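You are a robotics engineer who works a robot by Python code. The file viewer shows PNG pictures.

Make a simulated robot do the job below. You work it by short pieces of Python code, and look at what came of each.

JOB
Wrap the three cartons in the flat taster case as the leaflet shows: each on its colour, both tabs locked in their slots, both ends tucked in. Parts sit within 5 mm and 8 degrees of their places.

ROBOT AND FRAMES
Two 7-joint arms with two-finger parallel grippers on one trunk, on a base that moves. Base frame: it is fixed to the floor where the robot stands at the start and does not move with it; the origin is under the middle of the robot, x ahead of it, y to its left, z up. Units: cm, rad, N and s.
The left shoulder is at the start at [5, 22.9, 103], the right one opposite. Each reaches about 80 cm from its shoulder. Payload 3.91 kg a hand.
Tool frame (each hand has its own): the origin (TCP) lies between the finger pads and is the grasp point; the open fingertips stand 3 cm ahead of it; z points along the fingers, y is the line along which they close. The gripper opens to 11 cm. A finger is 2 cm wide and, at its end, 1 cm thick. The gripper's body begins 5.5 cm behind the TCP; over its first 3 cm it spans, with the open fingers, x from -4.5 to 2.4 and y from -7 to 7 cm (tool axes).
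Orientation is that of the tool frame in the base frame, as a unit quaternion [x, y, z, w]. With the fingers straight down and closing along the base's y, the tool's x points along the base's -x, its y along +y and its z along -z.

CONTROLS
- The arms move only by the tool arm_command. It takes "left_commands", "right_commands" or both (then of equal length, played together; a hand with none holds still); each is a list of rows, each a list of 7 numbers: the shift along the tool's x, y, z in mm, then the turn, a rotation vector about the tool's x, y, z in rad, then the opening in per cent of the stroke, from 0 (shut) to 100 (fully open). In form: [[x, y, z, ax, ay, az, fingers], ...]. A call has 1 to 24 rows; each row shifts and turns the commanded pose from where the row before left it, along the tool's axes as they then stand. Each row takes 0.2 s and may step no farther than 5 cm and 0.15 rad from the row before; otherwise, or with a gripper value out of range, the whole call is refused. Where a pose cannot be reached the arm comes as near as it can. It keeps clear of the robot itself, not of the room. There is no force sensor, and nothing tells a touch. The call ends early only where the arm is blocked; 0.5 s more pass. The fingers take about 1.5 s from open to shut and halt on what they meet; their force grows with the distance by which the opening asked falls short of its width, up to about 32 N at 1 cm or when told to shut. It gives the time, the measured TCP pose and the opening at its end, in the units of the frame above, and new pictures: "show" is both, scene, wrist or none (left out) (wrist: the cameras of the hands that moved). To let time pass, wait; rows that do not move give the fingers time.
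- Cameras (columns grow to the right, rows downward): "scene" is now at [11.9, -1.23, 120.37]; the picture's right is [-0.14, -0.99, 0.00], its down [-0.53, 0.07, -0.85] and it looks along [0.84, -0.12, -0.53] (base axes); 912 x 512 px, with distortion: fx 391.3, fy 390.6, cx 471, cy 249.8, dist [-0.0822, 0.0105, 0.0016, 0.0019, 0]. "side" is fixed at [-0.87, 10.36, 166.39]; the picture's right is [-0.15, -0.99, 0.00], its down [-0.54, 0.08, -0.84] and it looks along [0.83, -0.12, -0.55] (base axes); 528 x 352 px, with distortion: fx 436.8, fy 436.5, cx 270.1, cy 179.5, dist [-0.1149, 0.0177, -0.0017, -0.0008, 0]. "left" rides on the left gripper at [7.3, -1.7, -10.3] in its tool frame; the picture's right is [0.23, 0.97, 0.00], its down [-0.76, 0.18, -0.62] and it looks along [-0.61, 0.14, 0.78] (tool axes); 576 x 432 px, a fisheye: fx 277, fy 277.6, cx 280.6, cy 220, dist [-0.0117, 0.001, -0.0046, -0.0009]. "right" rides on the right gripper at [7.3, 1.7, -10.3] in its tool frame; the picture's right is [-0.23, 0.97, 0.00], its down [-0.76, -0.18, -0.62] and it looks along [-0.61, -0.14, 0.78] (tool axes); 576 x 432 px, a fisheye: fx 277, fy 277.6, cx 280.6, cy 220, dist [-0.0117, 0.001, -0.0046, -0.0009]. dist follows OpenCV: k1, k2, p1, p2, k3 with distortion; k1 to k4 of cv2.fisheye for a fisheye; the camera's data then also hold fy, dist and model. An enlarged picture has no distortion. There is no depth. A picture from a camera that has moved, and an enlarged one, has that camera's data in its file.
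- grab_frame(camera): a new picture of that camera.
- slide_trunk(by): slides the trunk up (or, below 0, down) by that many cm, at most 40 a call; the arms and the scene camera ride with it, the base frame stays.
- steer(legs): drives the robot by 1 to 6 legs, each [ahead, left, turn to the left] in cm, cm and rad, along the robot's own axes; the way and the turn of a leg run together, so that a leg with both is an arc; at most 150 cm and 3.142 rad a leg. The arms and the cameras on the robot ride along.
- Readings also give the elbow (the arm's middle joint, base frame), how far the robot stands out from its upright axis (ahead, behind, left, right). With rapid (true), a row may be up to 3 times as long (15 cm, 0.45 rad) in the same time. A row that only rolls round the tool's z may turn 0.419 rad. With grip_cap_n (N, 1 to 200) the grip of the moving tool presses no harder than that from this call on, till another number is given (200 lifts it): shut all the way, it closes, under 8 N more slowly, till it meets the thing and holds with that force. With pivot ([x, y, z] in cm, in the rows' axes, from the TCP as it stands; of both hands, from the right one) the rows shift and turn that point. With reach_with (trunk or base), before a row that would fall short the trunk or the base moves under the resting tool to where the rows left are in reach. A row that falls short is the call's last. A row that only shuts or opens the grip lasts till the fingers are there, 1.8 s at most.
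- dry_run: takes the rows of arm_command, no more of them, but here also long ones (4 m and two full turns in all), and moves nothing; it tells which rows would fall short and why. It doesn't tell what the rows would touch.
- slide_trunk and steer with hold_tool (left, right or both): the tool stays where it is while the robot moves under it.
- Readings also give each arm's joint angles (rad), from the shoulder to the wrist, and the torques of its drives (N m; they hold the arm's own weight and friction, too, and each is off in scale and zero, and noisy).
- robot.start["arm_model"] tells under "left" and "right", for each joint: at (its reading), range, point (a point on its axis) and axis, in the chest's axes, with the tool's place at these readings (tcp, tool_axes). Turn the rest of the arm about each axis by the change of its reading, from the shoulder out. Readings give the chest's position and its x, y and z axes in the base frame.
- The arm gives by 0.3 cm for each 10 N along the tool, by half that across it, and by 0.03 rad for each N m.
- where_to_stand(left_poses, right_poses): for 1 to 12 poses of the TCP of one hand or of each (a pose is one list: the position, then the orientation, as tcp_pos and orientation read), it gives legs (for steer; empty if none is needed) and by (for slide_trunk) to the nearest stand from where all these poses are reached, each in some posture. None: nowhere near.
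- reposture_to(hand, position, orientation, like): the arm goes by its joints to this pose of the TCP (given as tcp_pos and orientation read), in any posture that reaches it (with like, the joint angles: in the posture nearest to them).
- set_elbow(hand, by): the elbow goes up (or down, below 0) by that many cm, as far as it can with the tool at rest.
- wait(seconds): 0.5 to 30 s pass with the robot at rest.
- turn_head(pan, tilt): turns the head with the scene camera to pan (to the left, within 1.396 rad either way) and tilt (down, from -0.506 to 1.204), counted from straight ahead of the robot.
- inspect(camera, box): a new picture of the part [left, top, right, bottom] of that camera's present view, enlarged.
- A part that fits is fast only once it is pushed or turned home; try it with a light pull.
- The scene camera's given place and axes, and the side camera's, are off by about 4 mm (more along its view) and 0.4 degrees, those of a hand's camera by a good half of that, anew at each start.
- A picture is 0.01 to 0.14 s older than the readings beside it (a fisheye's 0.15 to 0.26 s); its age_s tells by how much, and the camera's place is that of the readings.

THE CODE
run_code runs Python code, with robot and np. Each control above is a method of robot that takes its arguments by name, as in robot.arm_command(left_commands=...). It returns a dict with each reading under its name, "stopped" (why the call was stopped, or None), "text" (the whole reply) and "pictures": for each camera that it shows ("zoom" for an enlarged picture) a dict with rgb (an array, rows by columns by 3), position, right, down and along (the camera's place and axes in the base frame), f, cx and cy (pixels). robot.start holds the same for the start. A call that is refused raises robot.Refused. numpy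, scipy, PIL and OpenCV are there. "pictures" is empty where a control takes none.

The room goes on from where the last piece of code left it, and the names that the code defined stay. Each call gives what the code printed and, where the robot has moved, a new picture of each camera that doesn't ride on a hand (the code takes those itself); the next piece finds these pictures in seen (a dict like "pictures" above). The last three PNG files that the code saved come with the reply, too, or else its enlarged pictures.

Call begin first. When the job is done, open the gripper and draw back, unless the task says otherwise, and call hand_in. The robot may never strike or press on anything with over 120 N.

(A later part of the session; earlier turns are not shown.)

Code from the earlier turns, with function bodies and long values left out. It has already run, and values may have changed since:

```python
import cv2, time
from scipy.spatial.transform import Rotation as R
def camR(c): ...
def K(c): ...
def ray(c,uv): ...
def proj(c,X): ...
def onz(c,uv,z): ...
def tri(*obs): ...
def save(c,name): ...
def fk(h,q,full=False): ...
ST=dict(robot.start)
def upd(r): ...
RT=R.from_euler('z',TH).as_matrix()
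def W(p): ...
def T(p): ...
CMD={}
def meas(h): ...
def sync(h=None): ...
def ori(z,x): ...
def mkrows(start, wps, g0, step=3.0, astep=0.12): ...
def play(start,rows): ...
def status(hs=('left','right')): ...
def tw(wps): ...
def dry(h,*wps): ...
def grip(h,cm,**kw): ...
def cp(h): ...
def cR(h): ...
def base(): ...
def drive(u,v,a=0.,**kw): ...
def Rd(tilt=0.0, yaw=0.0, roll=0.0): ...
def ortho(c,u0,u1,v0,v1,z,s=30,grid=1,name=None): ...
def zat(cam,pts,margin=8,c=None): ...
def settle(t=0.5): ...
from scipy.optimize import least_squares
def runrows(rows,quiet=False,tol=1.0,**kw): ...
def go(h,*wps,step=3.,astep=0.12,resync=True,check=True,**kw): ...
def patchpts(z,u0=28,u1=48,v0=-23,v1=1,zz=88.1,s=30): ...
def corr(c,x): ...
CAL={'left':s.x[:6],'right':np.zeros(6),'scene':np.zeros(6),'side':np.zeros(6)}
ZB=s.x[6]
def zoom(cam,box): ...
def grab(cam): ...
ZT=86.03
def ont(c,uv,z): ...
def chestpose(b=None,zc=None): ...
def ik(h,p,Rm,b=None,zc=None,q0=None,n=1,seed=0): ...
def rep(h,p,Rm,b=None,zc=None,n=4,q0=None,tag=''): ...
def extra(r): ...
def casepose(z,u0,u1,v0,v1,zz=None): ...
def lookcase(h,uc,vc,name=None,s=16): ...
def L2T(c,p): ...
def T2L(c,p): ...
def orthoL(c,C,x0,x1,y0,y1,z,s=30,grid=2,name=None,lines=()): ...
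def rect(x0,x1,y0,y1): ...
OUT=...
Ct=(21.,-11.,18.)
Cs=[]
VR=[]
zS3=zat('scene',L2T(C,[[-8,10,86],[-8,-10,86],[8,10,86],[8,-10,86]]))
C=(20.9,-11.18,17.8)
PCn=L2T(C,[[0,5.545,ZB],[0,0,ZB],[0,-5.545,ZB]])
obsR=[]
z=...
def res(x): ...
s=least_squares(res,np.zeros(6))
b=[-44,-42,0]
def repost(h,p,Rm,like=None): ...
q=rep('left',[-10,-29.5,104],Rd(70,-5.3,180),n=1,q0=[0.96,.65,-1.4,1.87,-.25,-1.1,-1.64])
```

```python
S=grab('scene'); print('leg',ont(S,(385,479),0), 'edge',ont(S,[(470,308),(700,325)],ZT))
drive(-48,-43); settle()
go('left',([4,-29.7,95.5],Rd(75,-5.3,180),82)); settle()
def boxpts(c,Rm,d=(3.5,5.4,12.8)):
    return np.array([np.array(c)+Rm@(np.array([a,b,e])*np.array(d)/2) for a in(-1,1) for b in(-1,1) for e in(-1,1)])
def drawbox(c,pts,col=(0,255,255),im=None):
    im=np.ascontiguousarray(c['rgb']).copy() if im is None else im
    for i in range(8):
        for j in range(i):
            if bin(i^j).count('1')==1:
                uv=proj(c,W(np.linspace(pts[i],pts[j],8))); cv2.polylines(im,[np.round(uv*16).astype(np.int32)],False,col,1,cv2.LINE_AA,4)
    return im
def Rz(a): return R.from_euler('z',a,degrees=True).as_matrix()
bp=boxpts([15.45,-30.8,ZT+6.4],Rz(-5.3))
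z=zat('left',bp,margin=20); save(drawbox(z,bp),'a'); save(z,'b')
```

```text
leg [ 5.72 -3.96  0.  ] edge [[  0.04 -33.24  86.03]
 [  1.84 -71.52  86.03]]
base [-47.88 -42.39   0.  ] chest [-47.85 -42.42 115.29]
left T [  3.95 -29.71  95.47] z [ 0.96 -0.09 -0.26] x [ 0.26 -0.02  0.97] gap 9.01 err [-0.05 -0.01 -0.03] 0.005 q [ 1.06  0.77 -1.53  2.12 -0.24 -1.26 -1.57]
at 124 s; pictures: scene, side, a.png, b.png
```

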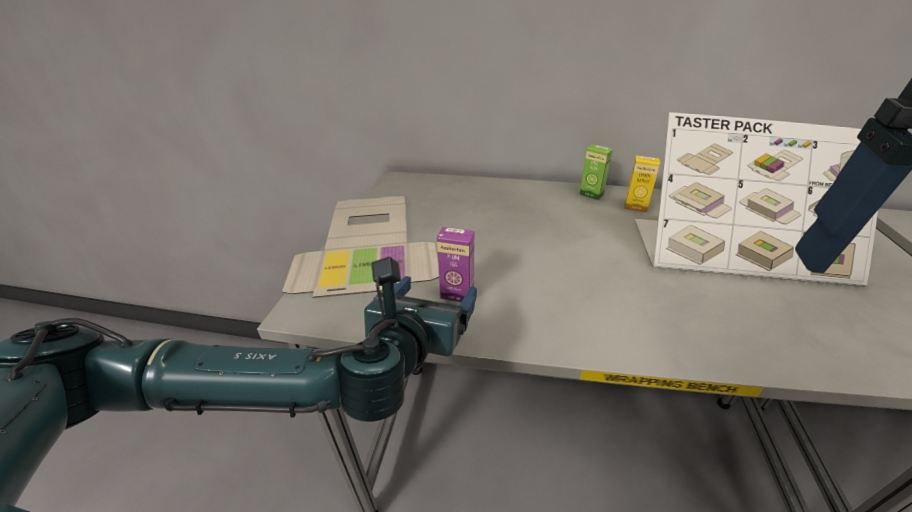

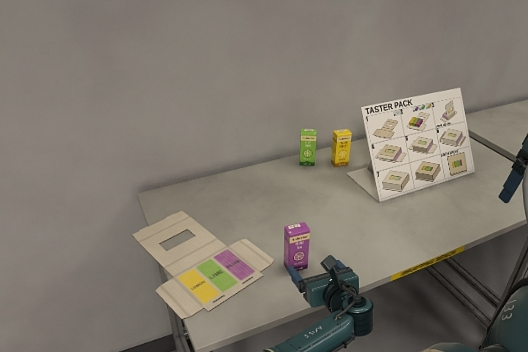

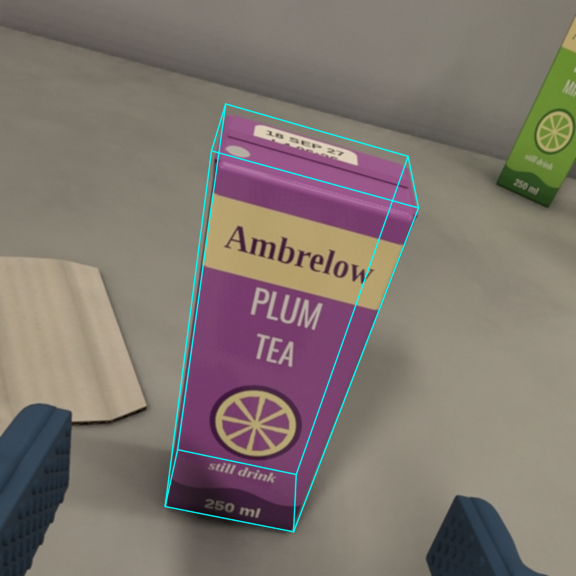

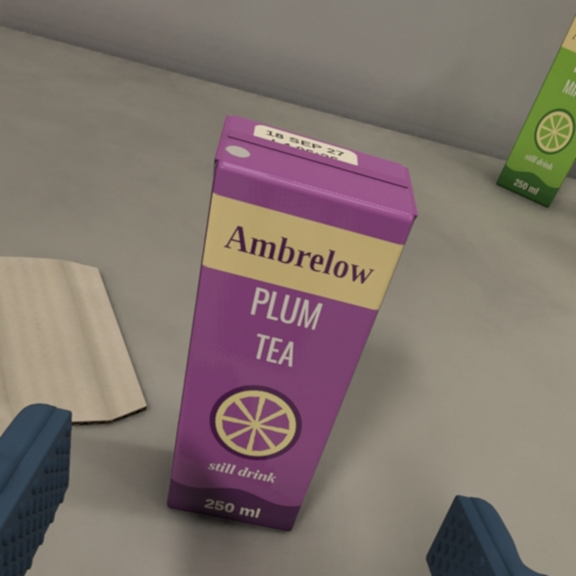

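```python
DIM=(3.5,5.35,12.7)
def grasp_front(h,cen,yaw):
    d=Rz(yaw)@np.array([1.,0,0]); p=np.array([cen[0],cen[1],ZT+6.8])-d*2.05
    go(h,(p-d*5+[0,0,1.0],Rd(75,yaw,180),82),(p,None),step=1.2,resync=False)
    grip(h,0,grip_cap_n=15); settle(); status([h])
    ph,Rh=meas(h); ph=T(ph);Rh=RT.T@Rh
    cc=np.array([cen[0],cen[1],ZT+DIM[2]/2]); rel=Rh.T@(cc-ph); rel[1]=0
    return rel,Rh.T@Rz(yaw)
rel,Rrel=grasp_front('left',(15.45,-30.8),-5.3); print(rel)
go('left',(cp('left')+[0,0,8],None),step=1.5,resync=False); settle()
def heldpts(h):
    ph,Rh=meas(h); ph=T(ph);Rh=RT.T@Rh; return boxpts(ph+Rh@rel,Rh@Rrel,DIM)
c=grab('left'); save(drawbox(c,heldpts('left')),'a')
```

```text
left T [ 13.48 -30.38  92.88] z [ 0.96 -0.09 -0.26] x [ 0.26 -0.02  0.97] gap 9.01 err [0.07 0.23 0.05] 0.005 q [ 1.09  0.62 -1.51  1.72 -0.21 -1.01 -1.55]
left T [ 13.47 -30.4   92.91] z [ 0.96 -0.09 -0.26] x [ 0.26 -0.02  0.97] gap 5.36 err [0.06 0.22 0.08] 0.004 q [ 1.09  0.62 -1.51  1.72 -0.21 -1.01 -1.55]
left T [ 13.47 -30.4   92.91] z [ 0.96 -0.09 -0.26] x [ 0.26 -0.02  0.97] gap 5.36 err [0.06 0.22 0.08] 0.004 q [ 1.09  0.62 -1.51  1.72 -0.21 -1.01 -1.55]
[0.01 0.   2.08]
left T [ 13.23 -30.41 101.12] z [ 0.96 -0.09 -0.26] x [ 0.26 -0.02  0.97] gap 5.36 err [-0.18  0.2   0.29] 0.002 q [ 1.25  0.67 -1.46  1.84  0.01 -1.09 -1.68]
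at 131 s; pictures: scene, side, a.png
```

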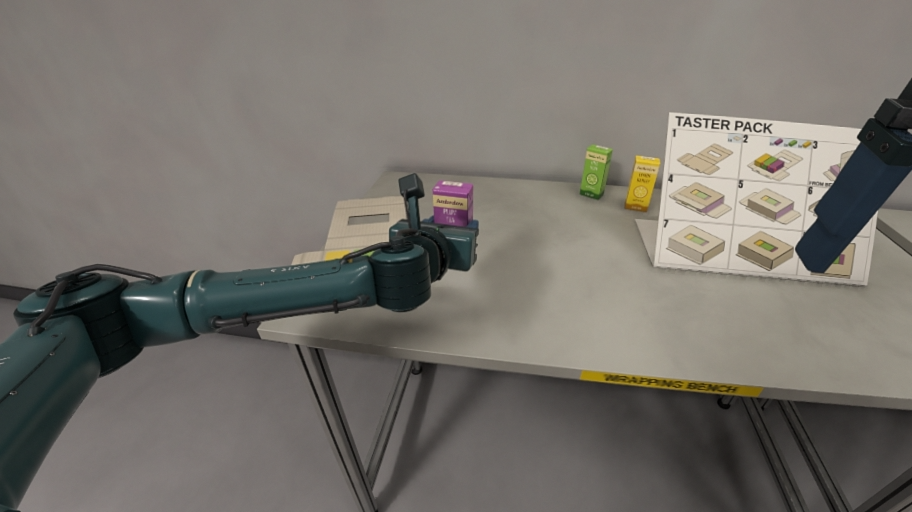

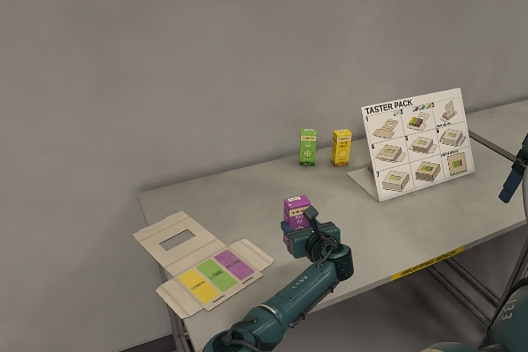

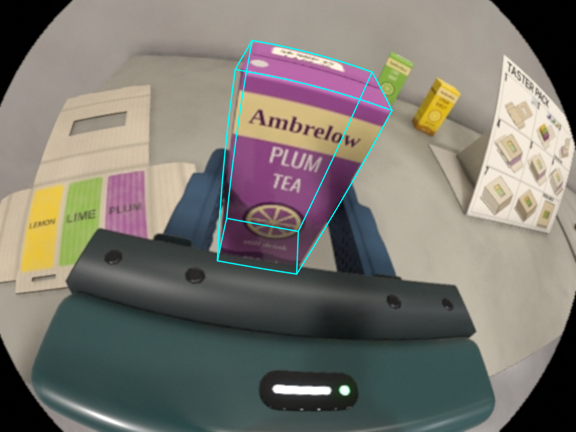

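```python
go('left',([10,-29,106],Rd(60,0,180)),resync=False)
drive(-24,-26); upd(robot.turn_head(pan=0.25,tilt=0.72)); sync()
def laypose(C,x,y,dz):
    Rc=Rz(C[2])@R.from_euler('y',90,degrees=True).as_matrix()
    Rh=Rc@Rrel.T; cen=L2T(C,[x,y,ZB+0.03+DIM[0]/2+dz]); return cen-Rh@rel,Rh
p,Rh=laypose(C,0,-5.545,6)
go('left',([26,-15,103],Rd(20,10,180)),(p,Rh),resync=False); settle()
c=grab('left'); save(drawbox(c,heldpts('left')),'a')
z=zat('scene',L2T(C,[[-9,12,86],[-9,-12,86],[9,12,98],[9,-12,98]])); save(drawbox(z,heldpts('left')),'b')
```

```text
left T [ 10.   -28.92 106.26] z [ 0.87 -0.   -0.5 ] x [0.5  0.01 0.87] gap 5.36 err [0.   0.08 0.26] 0.007 q [ 1.42  0.68 -1.38  1.95  0.5  -1.36 -1.85]
base [-24.81 -26.23   0.  ] chest [-24.74 -26.51 115.21]
left T [ 22.84 -16.26  96.13] z [-0.24 -0.07 -0.97] x [ 0.92  0.3  -0.25] gap 5.36 err [-0.26  0.05 -0.01] 0.005 q [ 1.39  0.45 -1.32  1.44  1.64 -1.79 -1.83]
at 139 s; pictures: scene, side, a.png, b.png
```

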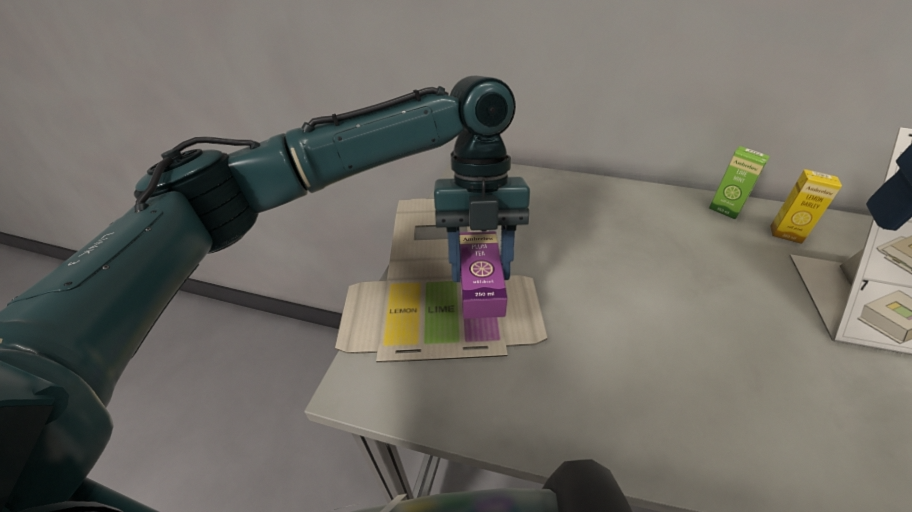

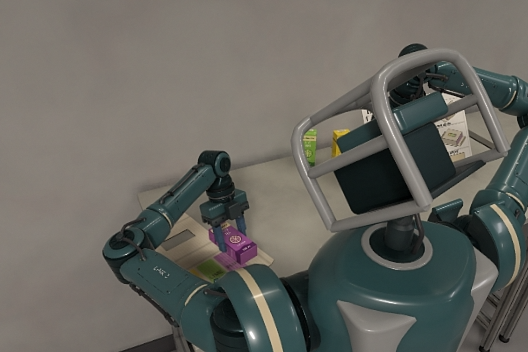

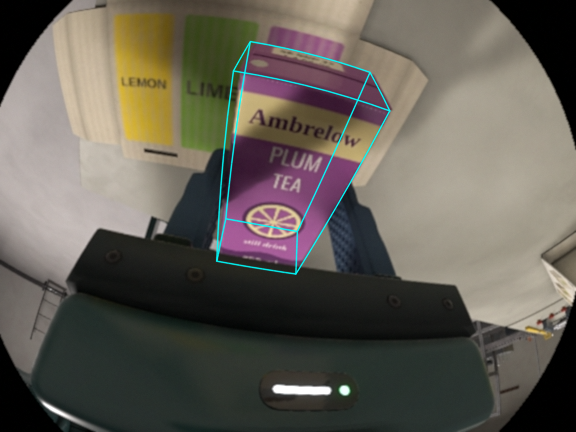

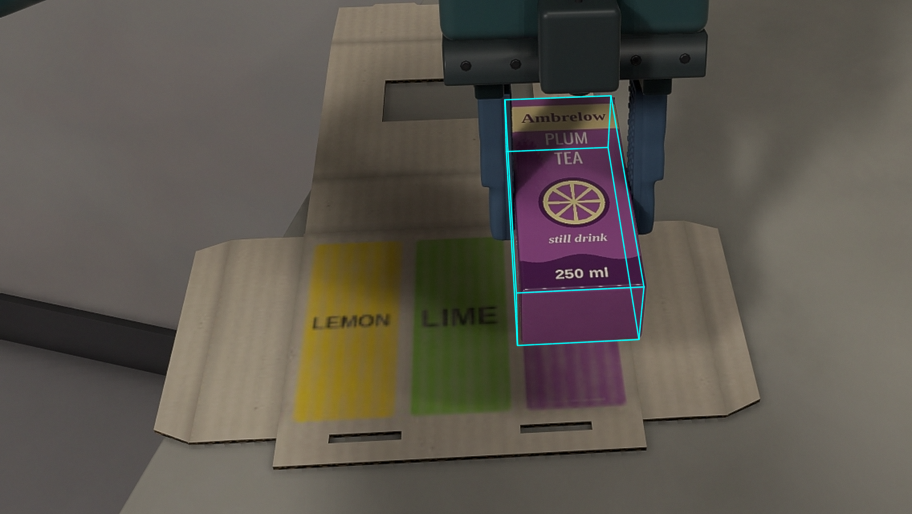

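```python
def drawlines(c,C,lines,z,im=None,col=(0,255,255)):
    im=np.ascontiguousarray(c['rgb']).copy() if im is None else im
    for pl in lines:
        pl=np.array(pl,float)
        if pl.shape[1]==2: pl=np.c_[pl,np.full(len(pl),z)]
        q=np.vstack([np.linspace(pl[i],pl[i+1],6) for i in range(len(pl)-1)])
        cv2.polylines(im,[np.round(proj(c,W(L2T(C,q)))*16).astype(np.int32)],False,col,1,cv2.LINE_AA,4)
    return im
def nudge(h,n=1):
    # pull my record of the commanded pose toward the mean of fresh readings (free air only)
    p,Rm=meas(h); CMD[h]=(CMD[h][0]*0.5+p*0.5,CMD[h][1])
nudge('left')
p,Rh=laypose(C,0,-5.545,1.0)
go('left',(p,Rh),resync=False,step=1.5); settle()
z=zat('scene',L2T(C,[[-9,10,86],[-9,-12,86],[7,10,90],[7,-12,90]])); save(drawlines(z,C,OUT,ZB,drawbox(z,heldpts('left'),(255,255,0))),'b')
z=zat('left',L2T(C,[[-9,6,86],[-9,-12,86],[10,6,86],[10,-12,86]])); save(drawlines(z,C,OUT,ZB,drawbox(z,heldpts('left'),(255,255,0))),'a')
print(T2L(C,heldpts('left')))
```

```text
left T [ 23.44 -16.53  91.13] z [-0.24 -0.07 -0.97] x [ 0.92  0.3  -0.25] gap 5.36 err [ 0.34 -0.23 -0.01] 0.007 q [ 1.31  0.43 -1.35  1.4   1.57 -1.72 -1.88]
[[-6.09 -8.54 90.86]
 [ 6.61 -8.51 90.94]
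 [-6.11 -3.19 90.87]
 [ 6.59 -3.16 90.95]
 [-6.07 -8.54 87.36]
 [ 6.63 -8.5  87.44]
 [-6.08 -3.19 87.37]
 [ 6.62 -3.15 87.45]]
at 141 s; pictures: scene, side, b.png, a.png
```

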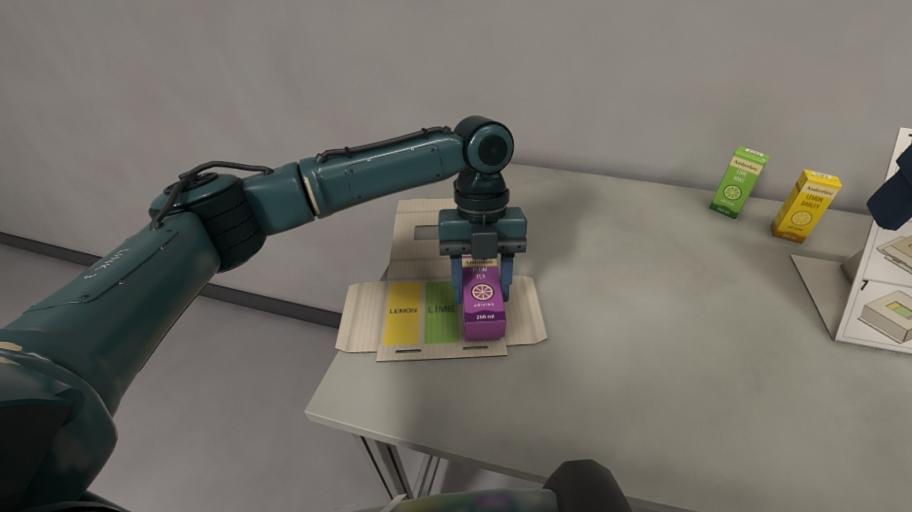

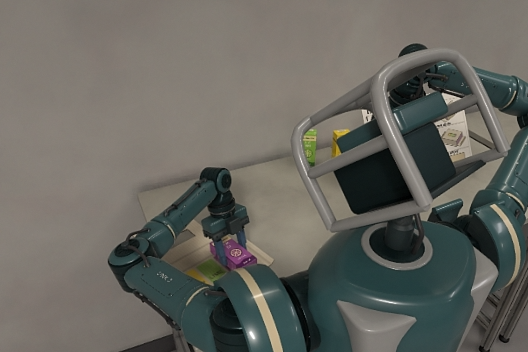

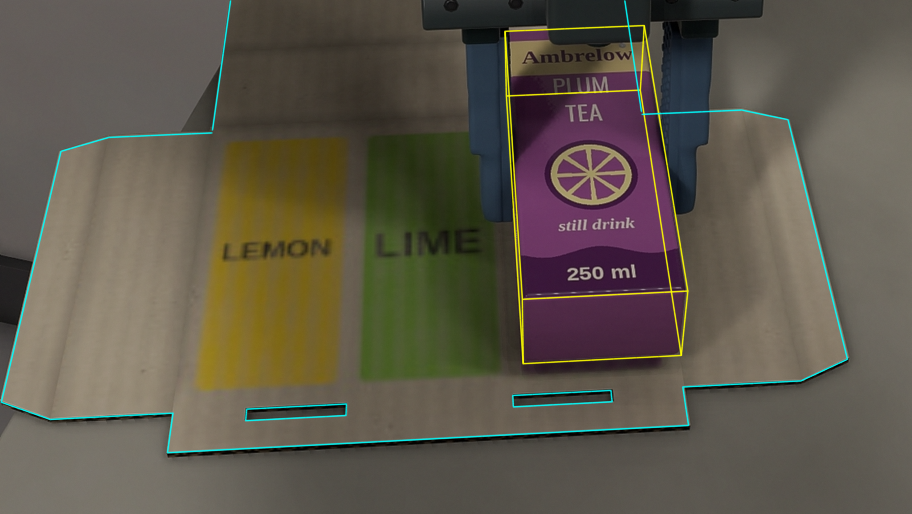

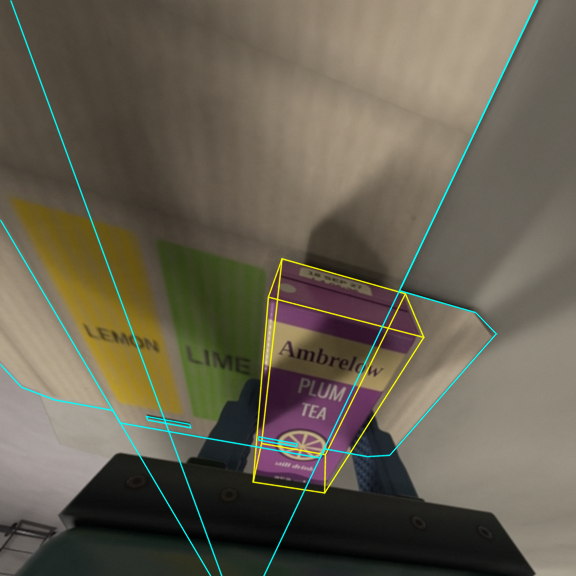

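```python
def mp(h): return T(meas(h)[0])
def mR(h): return RT.T@meas(h)[1]
def servo(h,p,Rm=None,tol=0.08,n=3,mask=(1,1,1),step=1.0,gain=0.9):
    for i in range(n):
        e=(np.array(p,float)-mp(h))*np.array(mask)
        rv=np.zeros(3) if Rm is None else R.from_matrix(Rm@mR(h).T).as_rotvec()
        if np.linalg.norm(e)<tol and np.linalg.norm(rv)<0.009: break
        if np.linalg.norm(rv)<0.006: rv=rv*0
        go(h,(cp(h)+e*(gain if np.linalg.norm(e)<0.5 else 1),R.from_rotvec(rv).as_matrix()@cR(h)),resync=False,check=False,quiet=True,step=step)
    print(h,'servo err',mp(h)-np.array(p,float))
def rmove(h,d,**kw):
    kw.setdefault('step',1.0); kw.setdefault('check',False)
    return go(h,(cp(h)+np.array(d,float),None),resync=False,**kw)
p,Rh=laypose(C,-0.08,-5.545,0.4); servo('left',p,Rh)
rmove('left',[0,0,-0.45],step=0.25); print(T2L(C,heldpts('left')).mean(0),ST['left_joint torques'])
grip('left',7.0); settle()
rmove('left',[0,0,7],step=1.5); settle()
def lying(C,x,y,yaw=0): return boxpts(L2T(C,[x,y,ZB+0.03+DIM[0]/2]),Rz(C[2]+yaw)@R.from_euler('y',90,degrees=True).as_matrix(),DIM)
z=zat('scene',L2T(C,[[-9,10,86],[-9,-12,86],[7,10,90],[7,-12,90]])); save(drawlines(z,C,OUT[:6],ZB,drawbox(z,lying(C,0,-5.545),(255,255,0))),'b')
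z=zat('left',L2T(C,[[-9,6,86],[-9,-12,86],[10,6,86],[10,-12,86]])); save(drawlines(z,C,OUT[:6],ZB,drawbox(z,lying(C,0,-5.545),(255,255,0))),'a')
```

```text
left servo err [-0.07 -0.04 -0.01]
left T [ 22.8  -16.24  90.26] z [-0.25 -0.07 -0.97] x [ 0.92  0.29 -0.26] gap 5.36 err [ 0.1  -0.12  0.21] 0.009 q [ 1.29  0.45 -1.36  1.41  1.56 -1.7  -1.88]
[-0.27 -5.38 88.25] [15.58, 1.85, 6.71, 2.3, 0.45, -0.2, -0.03]
left T [ 22.8  -16.23  90.26] z [-0.25 -0.07 -0.97] x [ 0.92  0.29 -0.26] gap 6.94 err [ 0.1  -0.11  0.21] 0.008 q [ 1.29  0.45 -1.36  1.41  1.56 -1.7  -1.88]
left T [ 22.93 -16.4   97.04] z [-0.25 -0.07 -0.97] x [ 0.92  0.29 -0.26] gap 6.94 err [ 0.24 -0.29 -0.01] 0.008 q [ 1.4   0.45 -1.31  1.44  1.65 -1.81 -1.83]
at 145 s; pictures: scene, side, b.png, a.png
```

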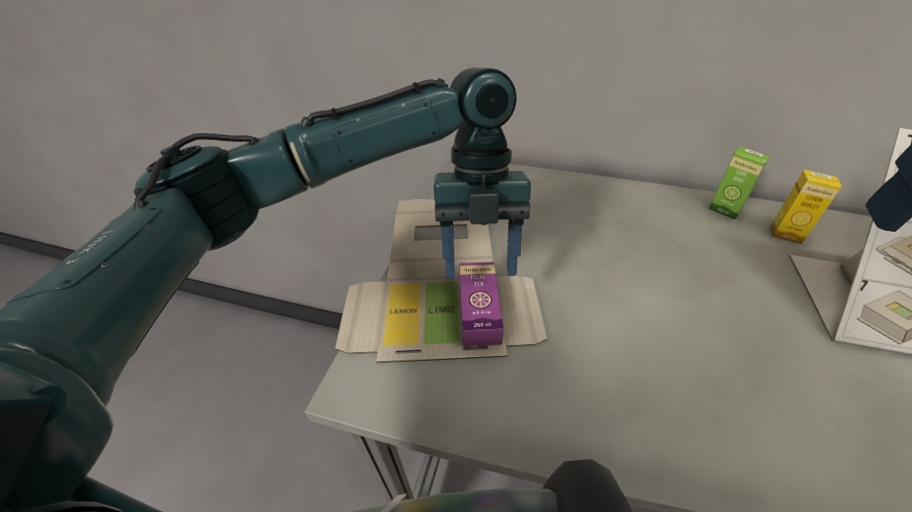

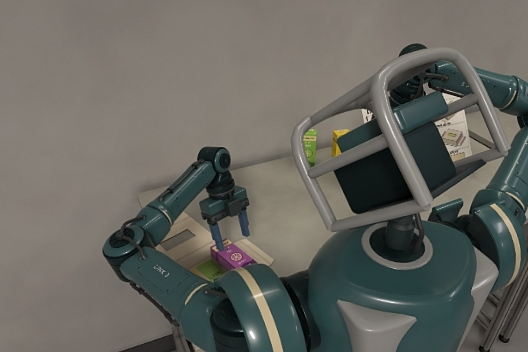

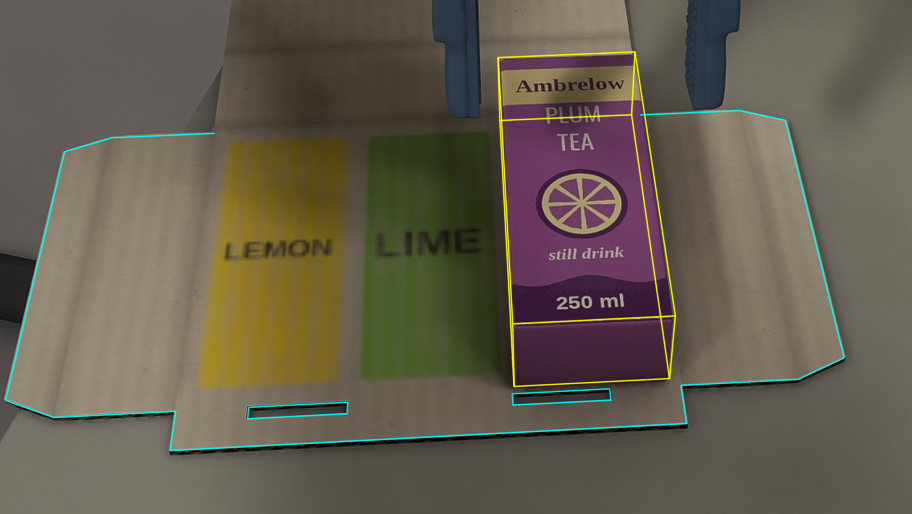

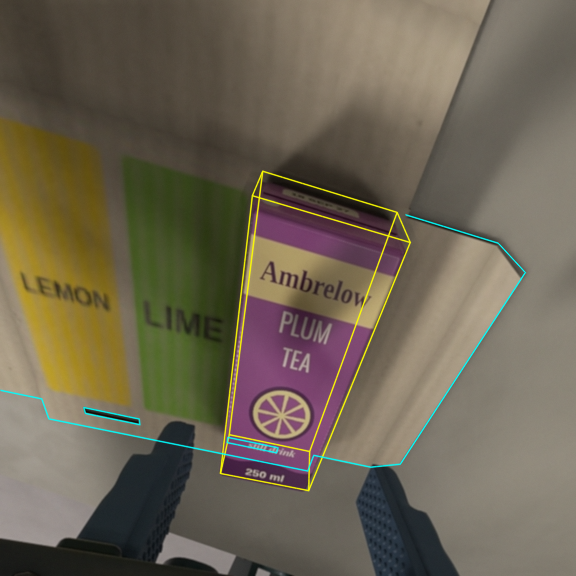

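```python
go('left',([20,-14,110],Rd(30,0,180)),([22,-14,112],Rd(60,-5,180),82),resync=False)
b=[-20,-47,-0.45]
d=Rz(-27.3)@np.array([1.,0,0]); pg=np.array([59.55,-58.5,ZT+6.8])-d*2.05
q=ST['left_joint angles']
q=rep('left',pg-d*10+[0,0,5],Rd(75,-27.3,180),b,115,n=1,q0=q)
q=rep('left',pg,Rd(75,-27.3,180),b,115,n=1,q0=q)
drive(-24,-47); drive(*b); upd(robot.turn_head(pan=0.2,tilt=0.62)); sync(); status()
```

```text
left T [ 22.1  -13.97 112.23] z [ 0.86 -0.08 -0.5 ] x [ 0.49 -0.05  0.87] gap 8.97 err [0.1  0.03 0.23] 0.006 q [ 1.61  0.79 -1.36  2.34  0.72 -1.56 -1.75]
 left err 0.00 mar 0.80 [ 1.13  0.88 -1.37  1.71 -0.02 -0.79 -1.69] elbow [ 22. -17. 106.] wrist [ 33. -45. 103.]
 left err 0.00 mar 0.97 [ 1.15  0.57 -1.38  1.1  -0.11 -0.49 -1.64] elbow [ 23. -26. 104.] wrist [ 41. -49.  98.]
base [-23.72 -46.99   0.01] chest [-23.9  -47.08 115.36]
base [-20.18 -47.01  -0.43] chest [-20.05 -46.97 115.34]
left T [ 27.61 -55.35 112.17] z [ 0.75 -0.44 -0.5 ] x [ 0.43 -0.25  0.87] gap 8.97 err [0. 0. 0.] 0.0 q [ 1.61  0.79 -1.36  2.34  0.72 -1.56 -1.75]
right T [ -0.78 -80.04 122.03] z [ 0.16 -0.07 -0.98] x [-0.9   0.4  -0.18] gap 10.98 err [0. 0. 0.] 0.0 q [ 2.58  0.98 -1.78  2.08 -0.93  1.76 -2.04]
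at 155 s; pictures: scene, side
```

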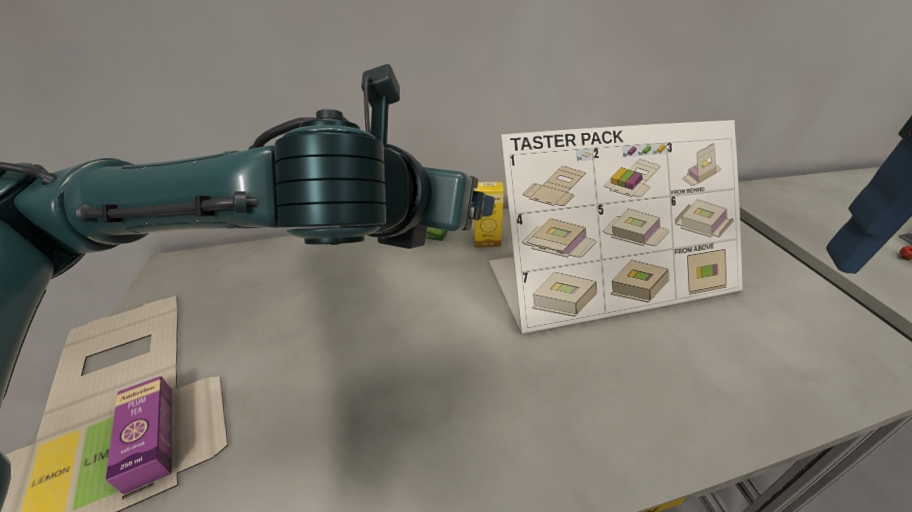

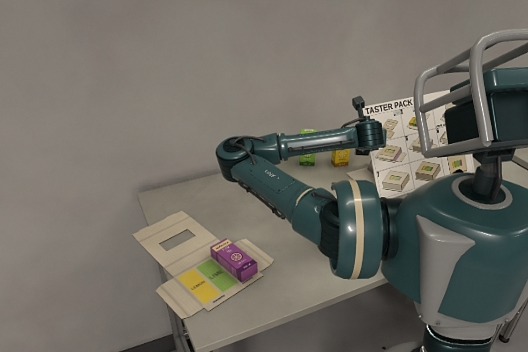

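```python
go('left',([37,-48,106],Rd(70,-27,180)),(pg-d*9+[0,0,2.5],Rd(75,-27.3,180)),step=2.5); settle()
bp=boxpts([59.55,-58.5,ZT+6.35],Rz(-27.3),DIM); bp2=boxpts([54.4,-68.9,ZT+6.35],Rz(-10),DIM)
z=zat('left',np.vstack([bp,bp2]),margin=15); save(drawbox(z,bp2,im=drawbox(z,bp)),'a'); zlime=z; print(T(ST['left_elbow']))
```

```text
left T [ 49.58 -53.66  95.31] z [ 0.86 -0.44 -0.26] x [ 0.23 -0.12  0.97] gap 8.97 err [-0.15 -0.23 -0.02] 0.005 q [ 1.18  0.81 -1.5   1.6  -0.12 -0.75 -1.55]
[ 21.94 -18.04 107.  ]
at 159 s; pictures: scene, side, a.png
```

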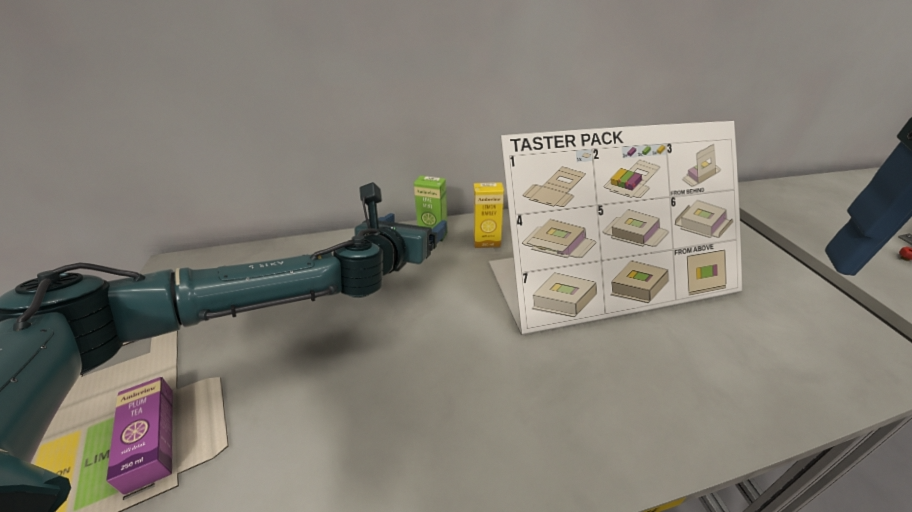

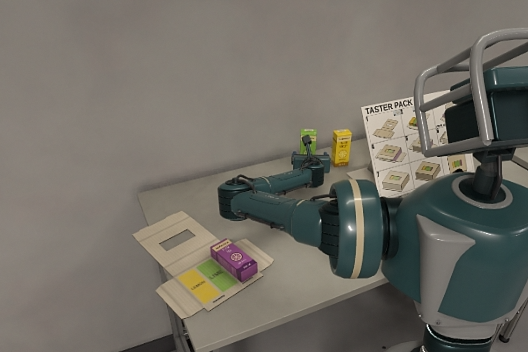

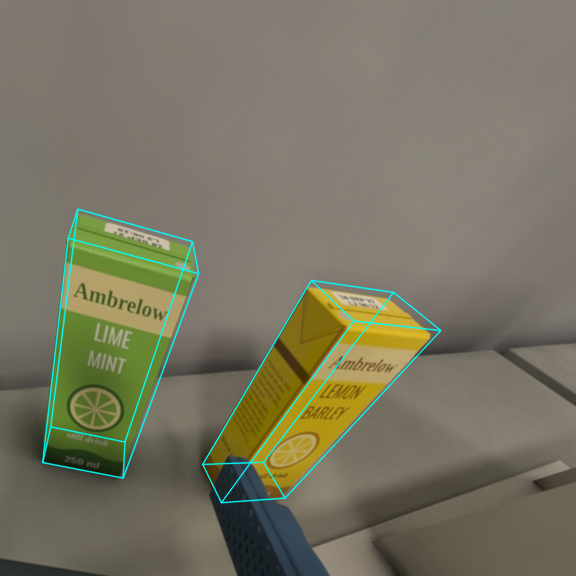

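```python
def grasp_front(h,cen,yaw):
    d=Rz(yaw)@np.array([1.,0,0]); p=np.array([cen[0],cen[1],ZT+6.8])-d*2.05
    go(h,(p-d*4+[0,0,0.8],Rd(75,yaw,180),75),(p,None),step=1.2,resync=False)
    servo(h,p,Rd(75,yaw,180),tol=0.15,n=2)
    grip(h,0,grip_cap_n=15); settle(); status([h])
    ph,Rh=mp(h),mR(h)
    cc=np.array([cen[0],cen[1],ZT+DIM[2]/2]); rel=Rh.T@(cc-ph); rel[1]=0
    Rr=Rh.T@Rz(yaw); Rr=ori(Rr[:,2]*[1,0,1],Rr[:,0]*[1,0,1])
    return rel,Rr
rel,Rrel=grasp_front('left',(59.55,-58.55),-27.3); print(rel,Rrel)
go('left',(cp('left')+[0,0,3],None),(cp('left')-d*8+[0,2,10],None),([36,-42,108],Rd(60,-15,180)),step=2,resync=False); settle()
c=grab('left'); save(drawbox(c,heldpts('left')),'a')
```

```text
left T [ 57.59 -57.44  92.73] z [ 0.86 -0.44 -0.26] x [ 0.23 -0.12  0.97] gap 8.29 err [-0.14  0.17 -0.1 ] 0.005 q [ 1.19  0.54 -1.48  1.07 -0.15 -0.48 -1.53]
left servo err [0.1  0.01 0.08]
left T [ 57.84 -57.59  92.92] z [ 0.86 -0.44 -0.26] x [ 0.23 -0.12  0.97] gap 0.0 err [-0.01  0.17  0.  ] 0.003 q [ 1.2   0.53 -1.49  1.05 -0.14 -0.47 -1.53]
left T [ 57.84 -57.59  92.92] z [ 0.86 -0.44 -0.26] x [ 0.23 -0.12  0.97] gap 0.0 err [-0.01  0.17  0.  ] 0.003 q [ 1.2   0.53 -1.49  1.05 -0.14 -0.47 -1.53]
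[-0.02  0.    2.03] [[ 0.26 -0.    0.97]
 [-0.   -1.   -0.  ]
 [ 0.97  0.   -0.26]]
left T [ 35.99 -41.95 107.97] z [ 0.84 -0.22 -0.5 ] x [ 0.48 -0.12  0.87] gap 0.0 err [-0.01  0.05 -0.03] 0.005 q [ 1.56  1.22 -1.49  2.33  0.6  -1.35 -1.76]
at 172 s; pictures: scene, side, a.png
```

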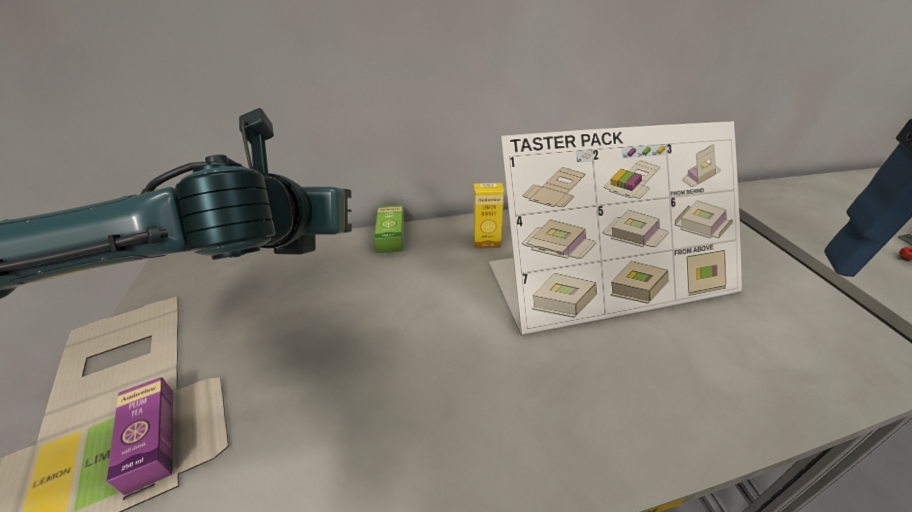

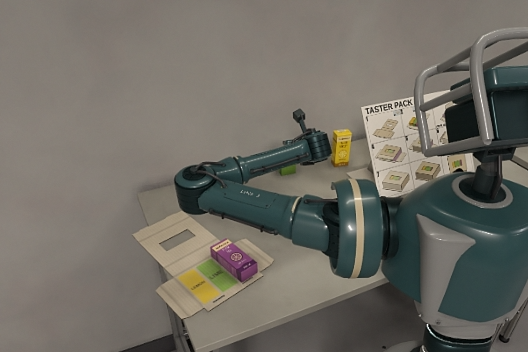

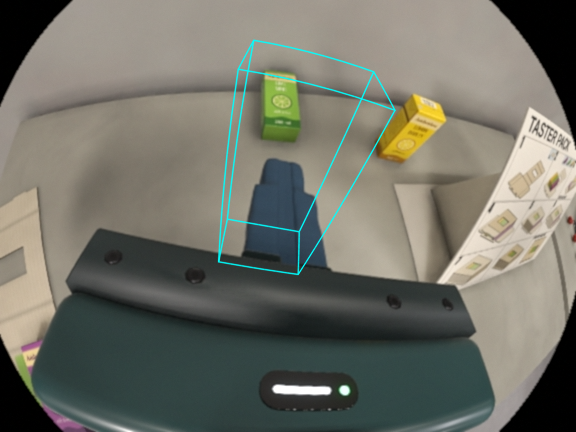

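```python
S=grab('scene')
z1=zoom('scene',[350,185,450,265]); z2=zoom('left',[235,50,335,160]); z3=zoom('side',[260,120,360,190])
print(ont(S,[(375,251),(402,251)],ZT), ST['left_joint torques'])
```

```text
[[ 57.11 -46.26  86.03]
 [ 55.83 -51.59  86.03]] [9.28, 0.91, 6.26, 0.09, -0.81, 0.13, -0.05]
at 172 s; pictures: 285_zoom.png, 286_zoom.png, 287_zoom.png
```

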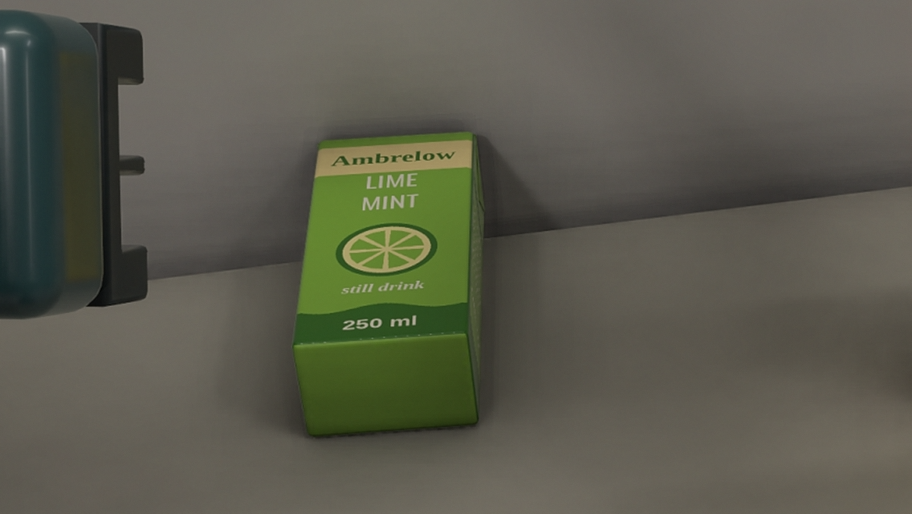

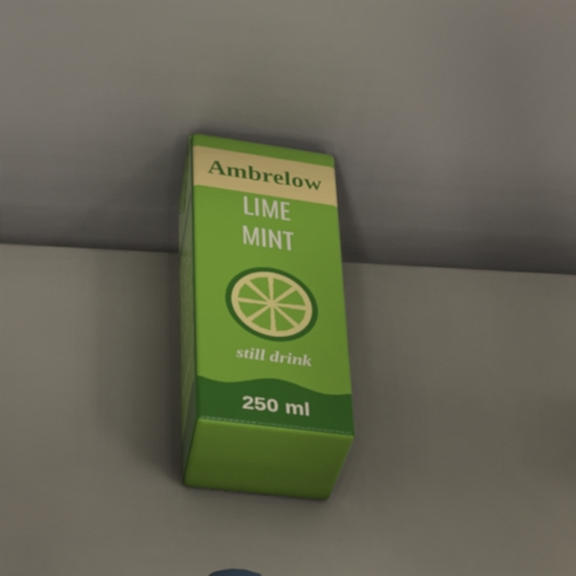

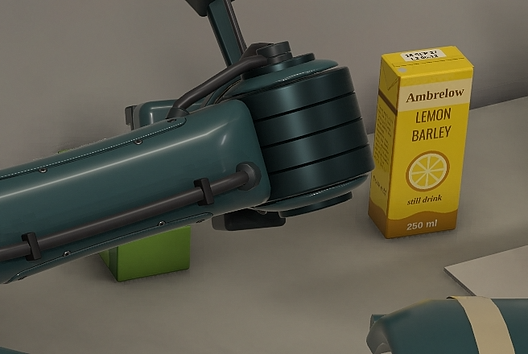

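```python
def Rly(yaw,pitch=0): return Rz(yaw)@R.from_euler('y',90-pitch,degrees=True).as_matrix()
def fitbox(obs,x0):
    # obs: (cam, signs (depth: -1 = upper face, width: +1 = left, length: +1 = top end), pixel)
    def f(x):
        Rm=Rly(x[3],x[4]); return np.concatenate([proj(c,W(x[:3]+Rm@(np.array(sg)*(np.array(DIM)/2-0.04))))-np.array(uv) for c,sg,uv in obs])
    s=least_squares(f,x0); print(s.x,np.abs(s.fun).max()); return s.x
xl=fitbox([(z1,(-1,1,-1),(294,346)),(z1,(-1,-1,-1),(468,332)),(z1,(1,1,-1),(308,436)),(z1,(1,-1,-1),(478,423)),(z1,(-1,1,1),(320,139)),(z1,(-1,-1,1),(473,132)),
           (z2,(-1,1,-1),(199,419)),(z2,(-1,-1,-1),(354,436)),(z2,(1,1,-1),(185,486)),(z2,(1,-1,-1),(328,499)),(z2,(-1,1,1),(193,133)),(z2,(-1,-1,1),(335,154))],[62.7,-50.4,87.8,-13,0])
print(boxpts(xl[:3],Rly(xl[3],xl[4]),DIM))
grip('left',9); go('left',([36,-36,108],Rd(50,-13,180)))
drive(-19,-56,-0.45); settle(); sync(); status()
```

```text
[ 62.07 -49.79  87.88  -6.24   0.21] 5.350263753341551
[[ 55.46 -51.76  89.6 ]
 [ 68.08 -53.14  89.65]
 [ 56.04 -46.44  89.6 ]
 [ 68.66 -47.82  89.65]
 [ 55.47 -51.76  86.1 ]
 [ 68.09 -53.14  86.15]
 [ 56.05 -46.44  86.1 ]
 [ 68.68 -47.82  86.15]]
left T [ 36.01 -41.98 107.99] z [ 0.84 -0.23 -0.5 ] x [ 0.48 -0.13  0.87] gap 9.06 err [ 0.01  0.02 -0.01] 0.003 q [ 1.56  1.22 -1.49  2.33  0.6  -1.35 -1.76]
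left T [ 35.93 -36.13 107.84] z [ 0.75 -0.17 -0.64] x [ 0.63 -0.14  0.77] gap 9.06 err [-0.07 -0.13 -0.16] 0.004 q [ 1.61  1.39 -1.44  2.31  0.89 -1.32 -1.95]
base [-19.23 -56.28  -0.45] chest [-19.06 -55.93 115.49]
left T [ 37.43 -45.99 107.84] z [ 0.74 -0.18 -0.64] x [ 0.62 -0.15  0.77] gap 9.06 err [0. 0. 0.] 0.0 q [ 1.61  1.39 -1.44  2.31  0.89 -1.33 -1.95]
right T [ -0.15 -89.24 122.1 ] z [ 0.16 -0.07 -0.98] x [-0.89  0.42 -0.18] gap 10.98 err [0. 0. 0.] 0.0 q [ 2.58  0.98 -1.78  2.08 -0.93  1.76 -2.04]
at 176 s; pictures: scene, side
```

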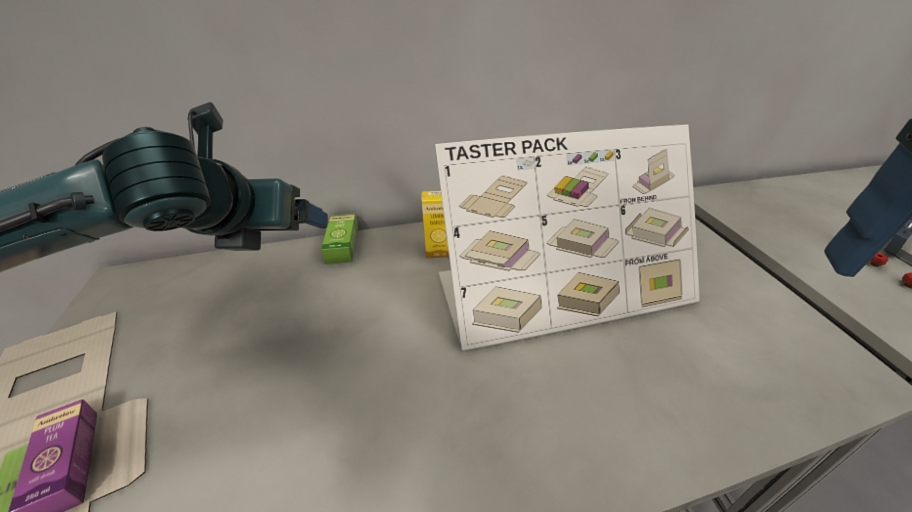

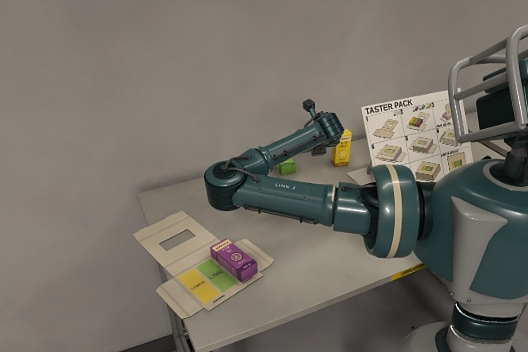

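```python
yw=xl[3]; d=Rz(yw)@np.array([1.,0,0]); pg=np.array([xl[0],xl[1],89.35])-d*1.2
go('left',([50,-48.5,101],Rd(45,yw,180)),(pg-d*2+[0,0,6],None),step=2); servo('left',pg-d*2+[0,0,6],Rd(45,yw,180),tol=0.15,n=1); settle()
bp=boxpts([xl[0],xl[1],ZT+1.78],Rly(yw),DIM)
z=zat('left',bp,margin=25); save(drawbox(z,bp),'a')
```

```text
left T [ 58.71 -49.59  95.23] z [ 0.71 -0.08 -0.7 ] x [ 0.7  -0.08  0.71] gap 9.06 err [-0.17 -0.15 -0.12] 0.007 q [ 1.43  0.87 -1.55  1.28  0.86 -0.94 -2.14]
left servo err [ 0.05  0.11 -0.01]
at 181 s; pictures: scene, side, a.png
```

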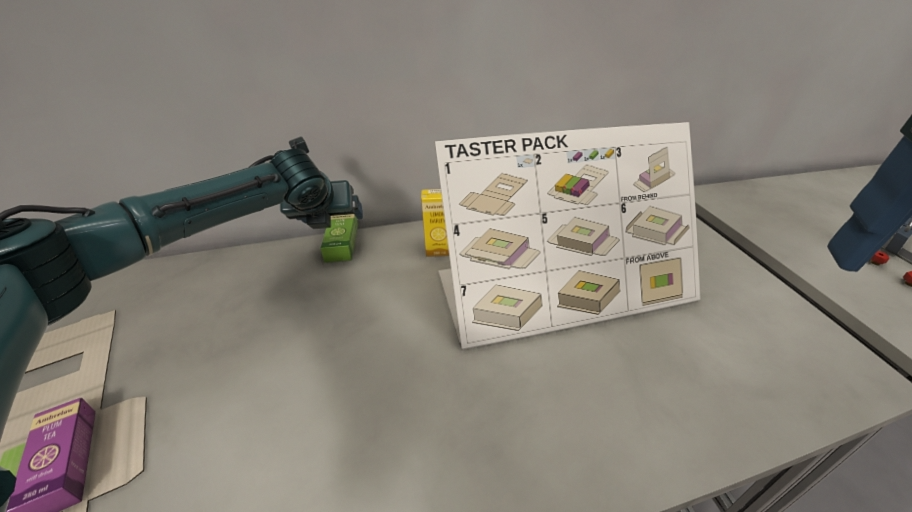

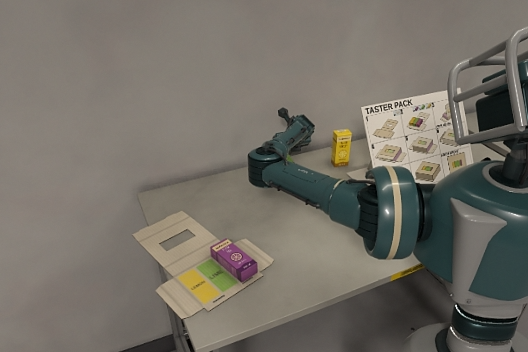

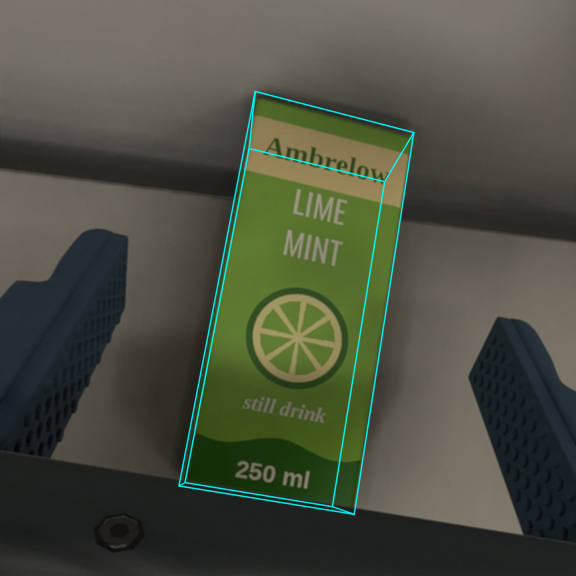

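```python
go('left',(cp('left')+d*2+[0,0,-6],None),step=1,resync=False); servo('left',pg,Rd(45,yw,180),tol=0.15,n=1); settle()
z=zat('left',bp,margin=25); save(drawbox(z,bp),'a')
```

```text
left T [ 60.79 -49.46  89.49] z [ 0.7  -0.07 -0.71] x [ 0.7  -0.07  0.71] gap 9.06 err [-0.23  0.06  0.03] 0.006 q [ 1.33  0.77 -1.56  1.07  0.85 -0.79 -2.16]
left servo err [-0.01 -0.07 -0.04]
at 184 s; pictures: scene, side, a.png
```

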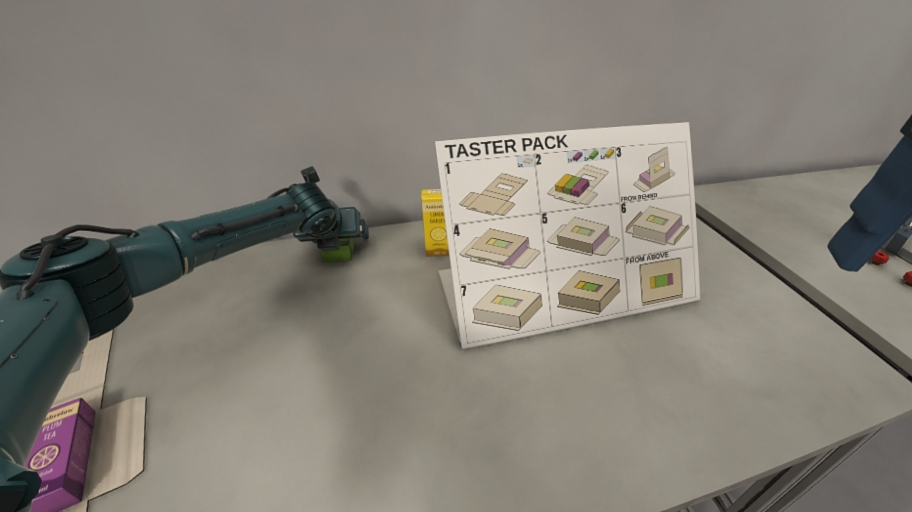

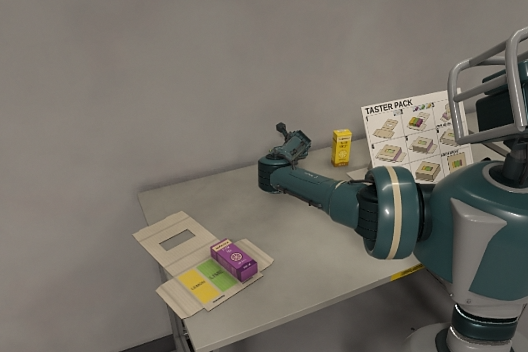

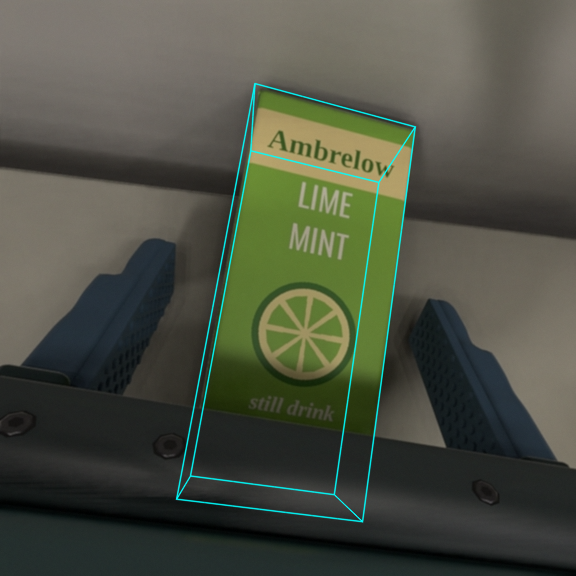

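```python
grip('left',0,grip_cap_n=15); settle()
assert 5.0<ST['left_finger_gap']<5.6
ph,Rh=mp('left'),mR('left'); rel=Rh.T@(np.array([xl[0]-0.05,xl[1],ZT+DIM[0]/2+0.03])-ph); rel[1]=0
Rr=Rh.T@Rly(yw); Rrel=ori(Rr[:,2]*[1,0,1],Rr[:,0]*[1,0,1]); print(rel,Rrel)
go('left',(cp('left')+[-0.5,0,2],None),([50,-46,101],None),([42,-40,104],Rd(45,-5,180)),step=1.5,resync=False); settle()
c=grab('left'); save(drawbox(c,heldpts('left')),'a')
```

```text
left T [ 60.86 -49.7   89.31] z [ 0.7  -0.08 -0.71] x [ 0.7  -0.08  0.7 ] gap 5.38 err [-0.24 -0.   -0.02] 0.002 q [ 1.33  0.77 -1.56  1.07  0.85 -0.79 -2.17]
[-0.24  0.    1.88] [[-0.7   0.    0.71]
 [-0.   -1.   -0.  ]
 [ 0.71 -0.    0.7 ]]
left T [ 41.91 -40.2  103.91] z [ 0.71 -0.07 -0.71] x [ 0.7  -0.06  0.71] gap 5.38 err [-0.09 -0.2  -0.09] 0.005 q [ 1.5   1.44 -1.43  2.13  0.9  -1.26 -2.  ]
at 191 s; pictures: scene, side, a.png
```

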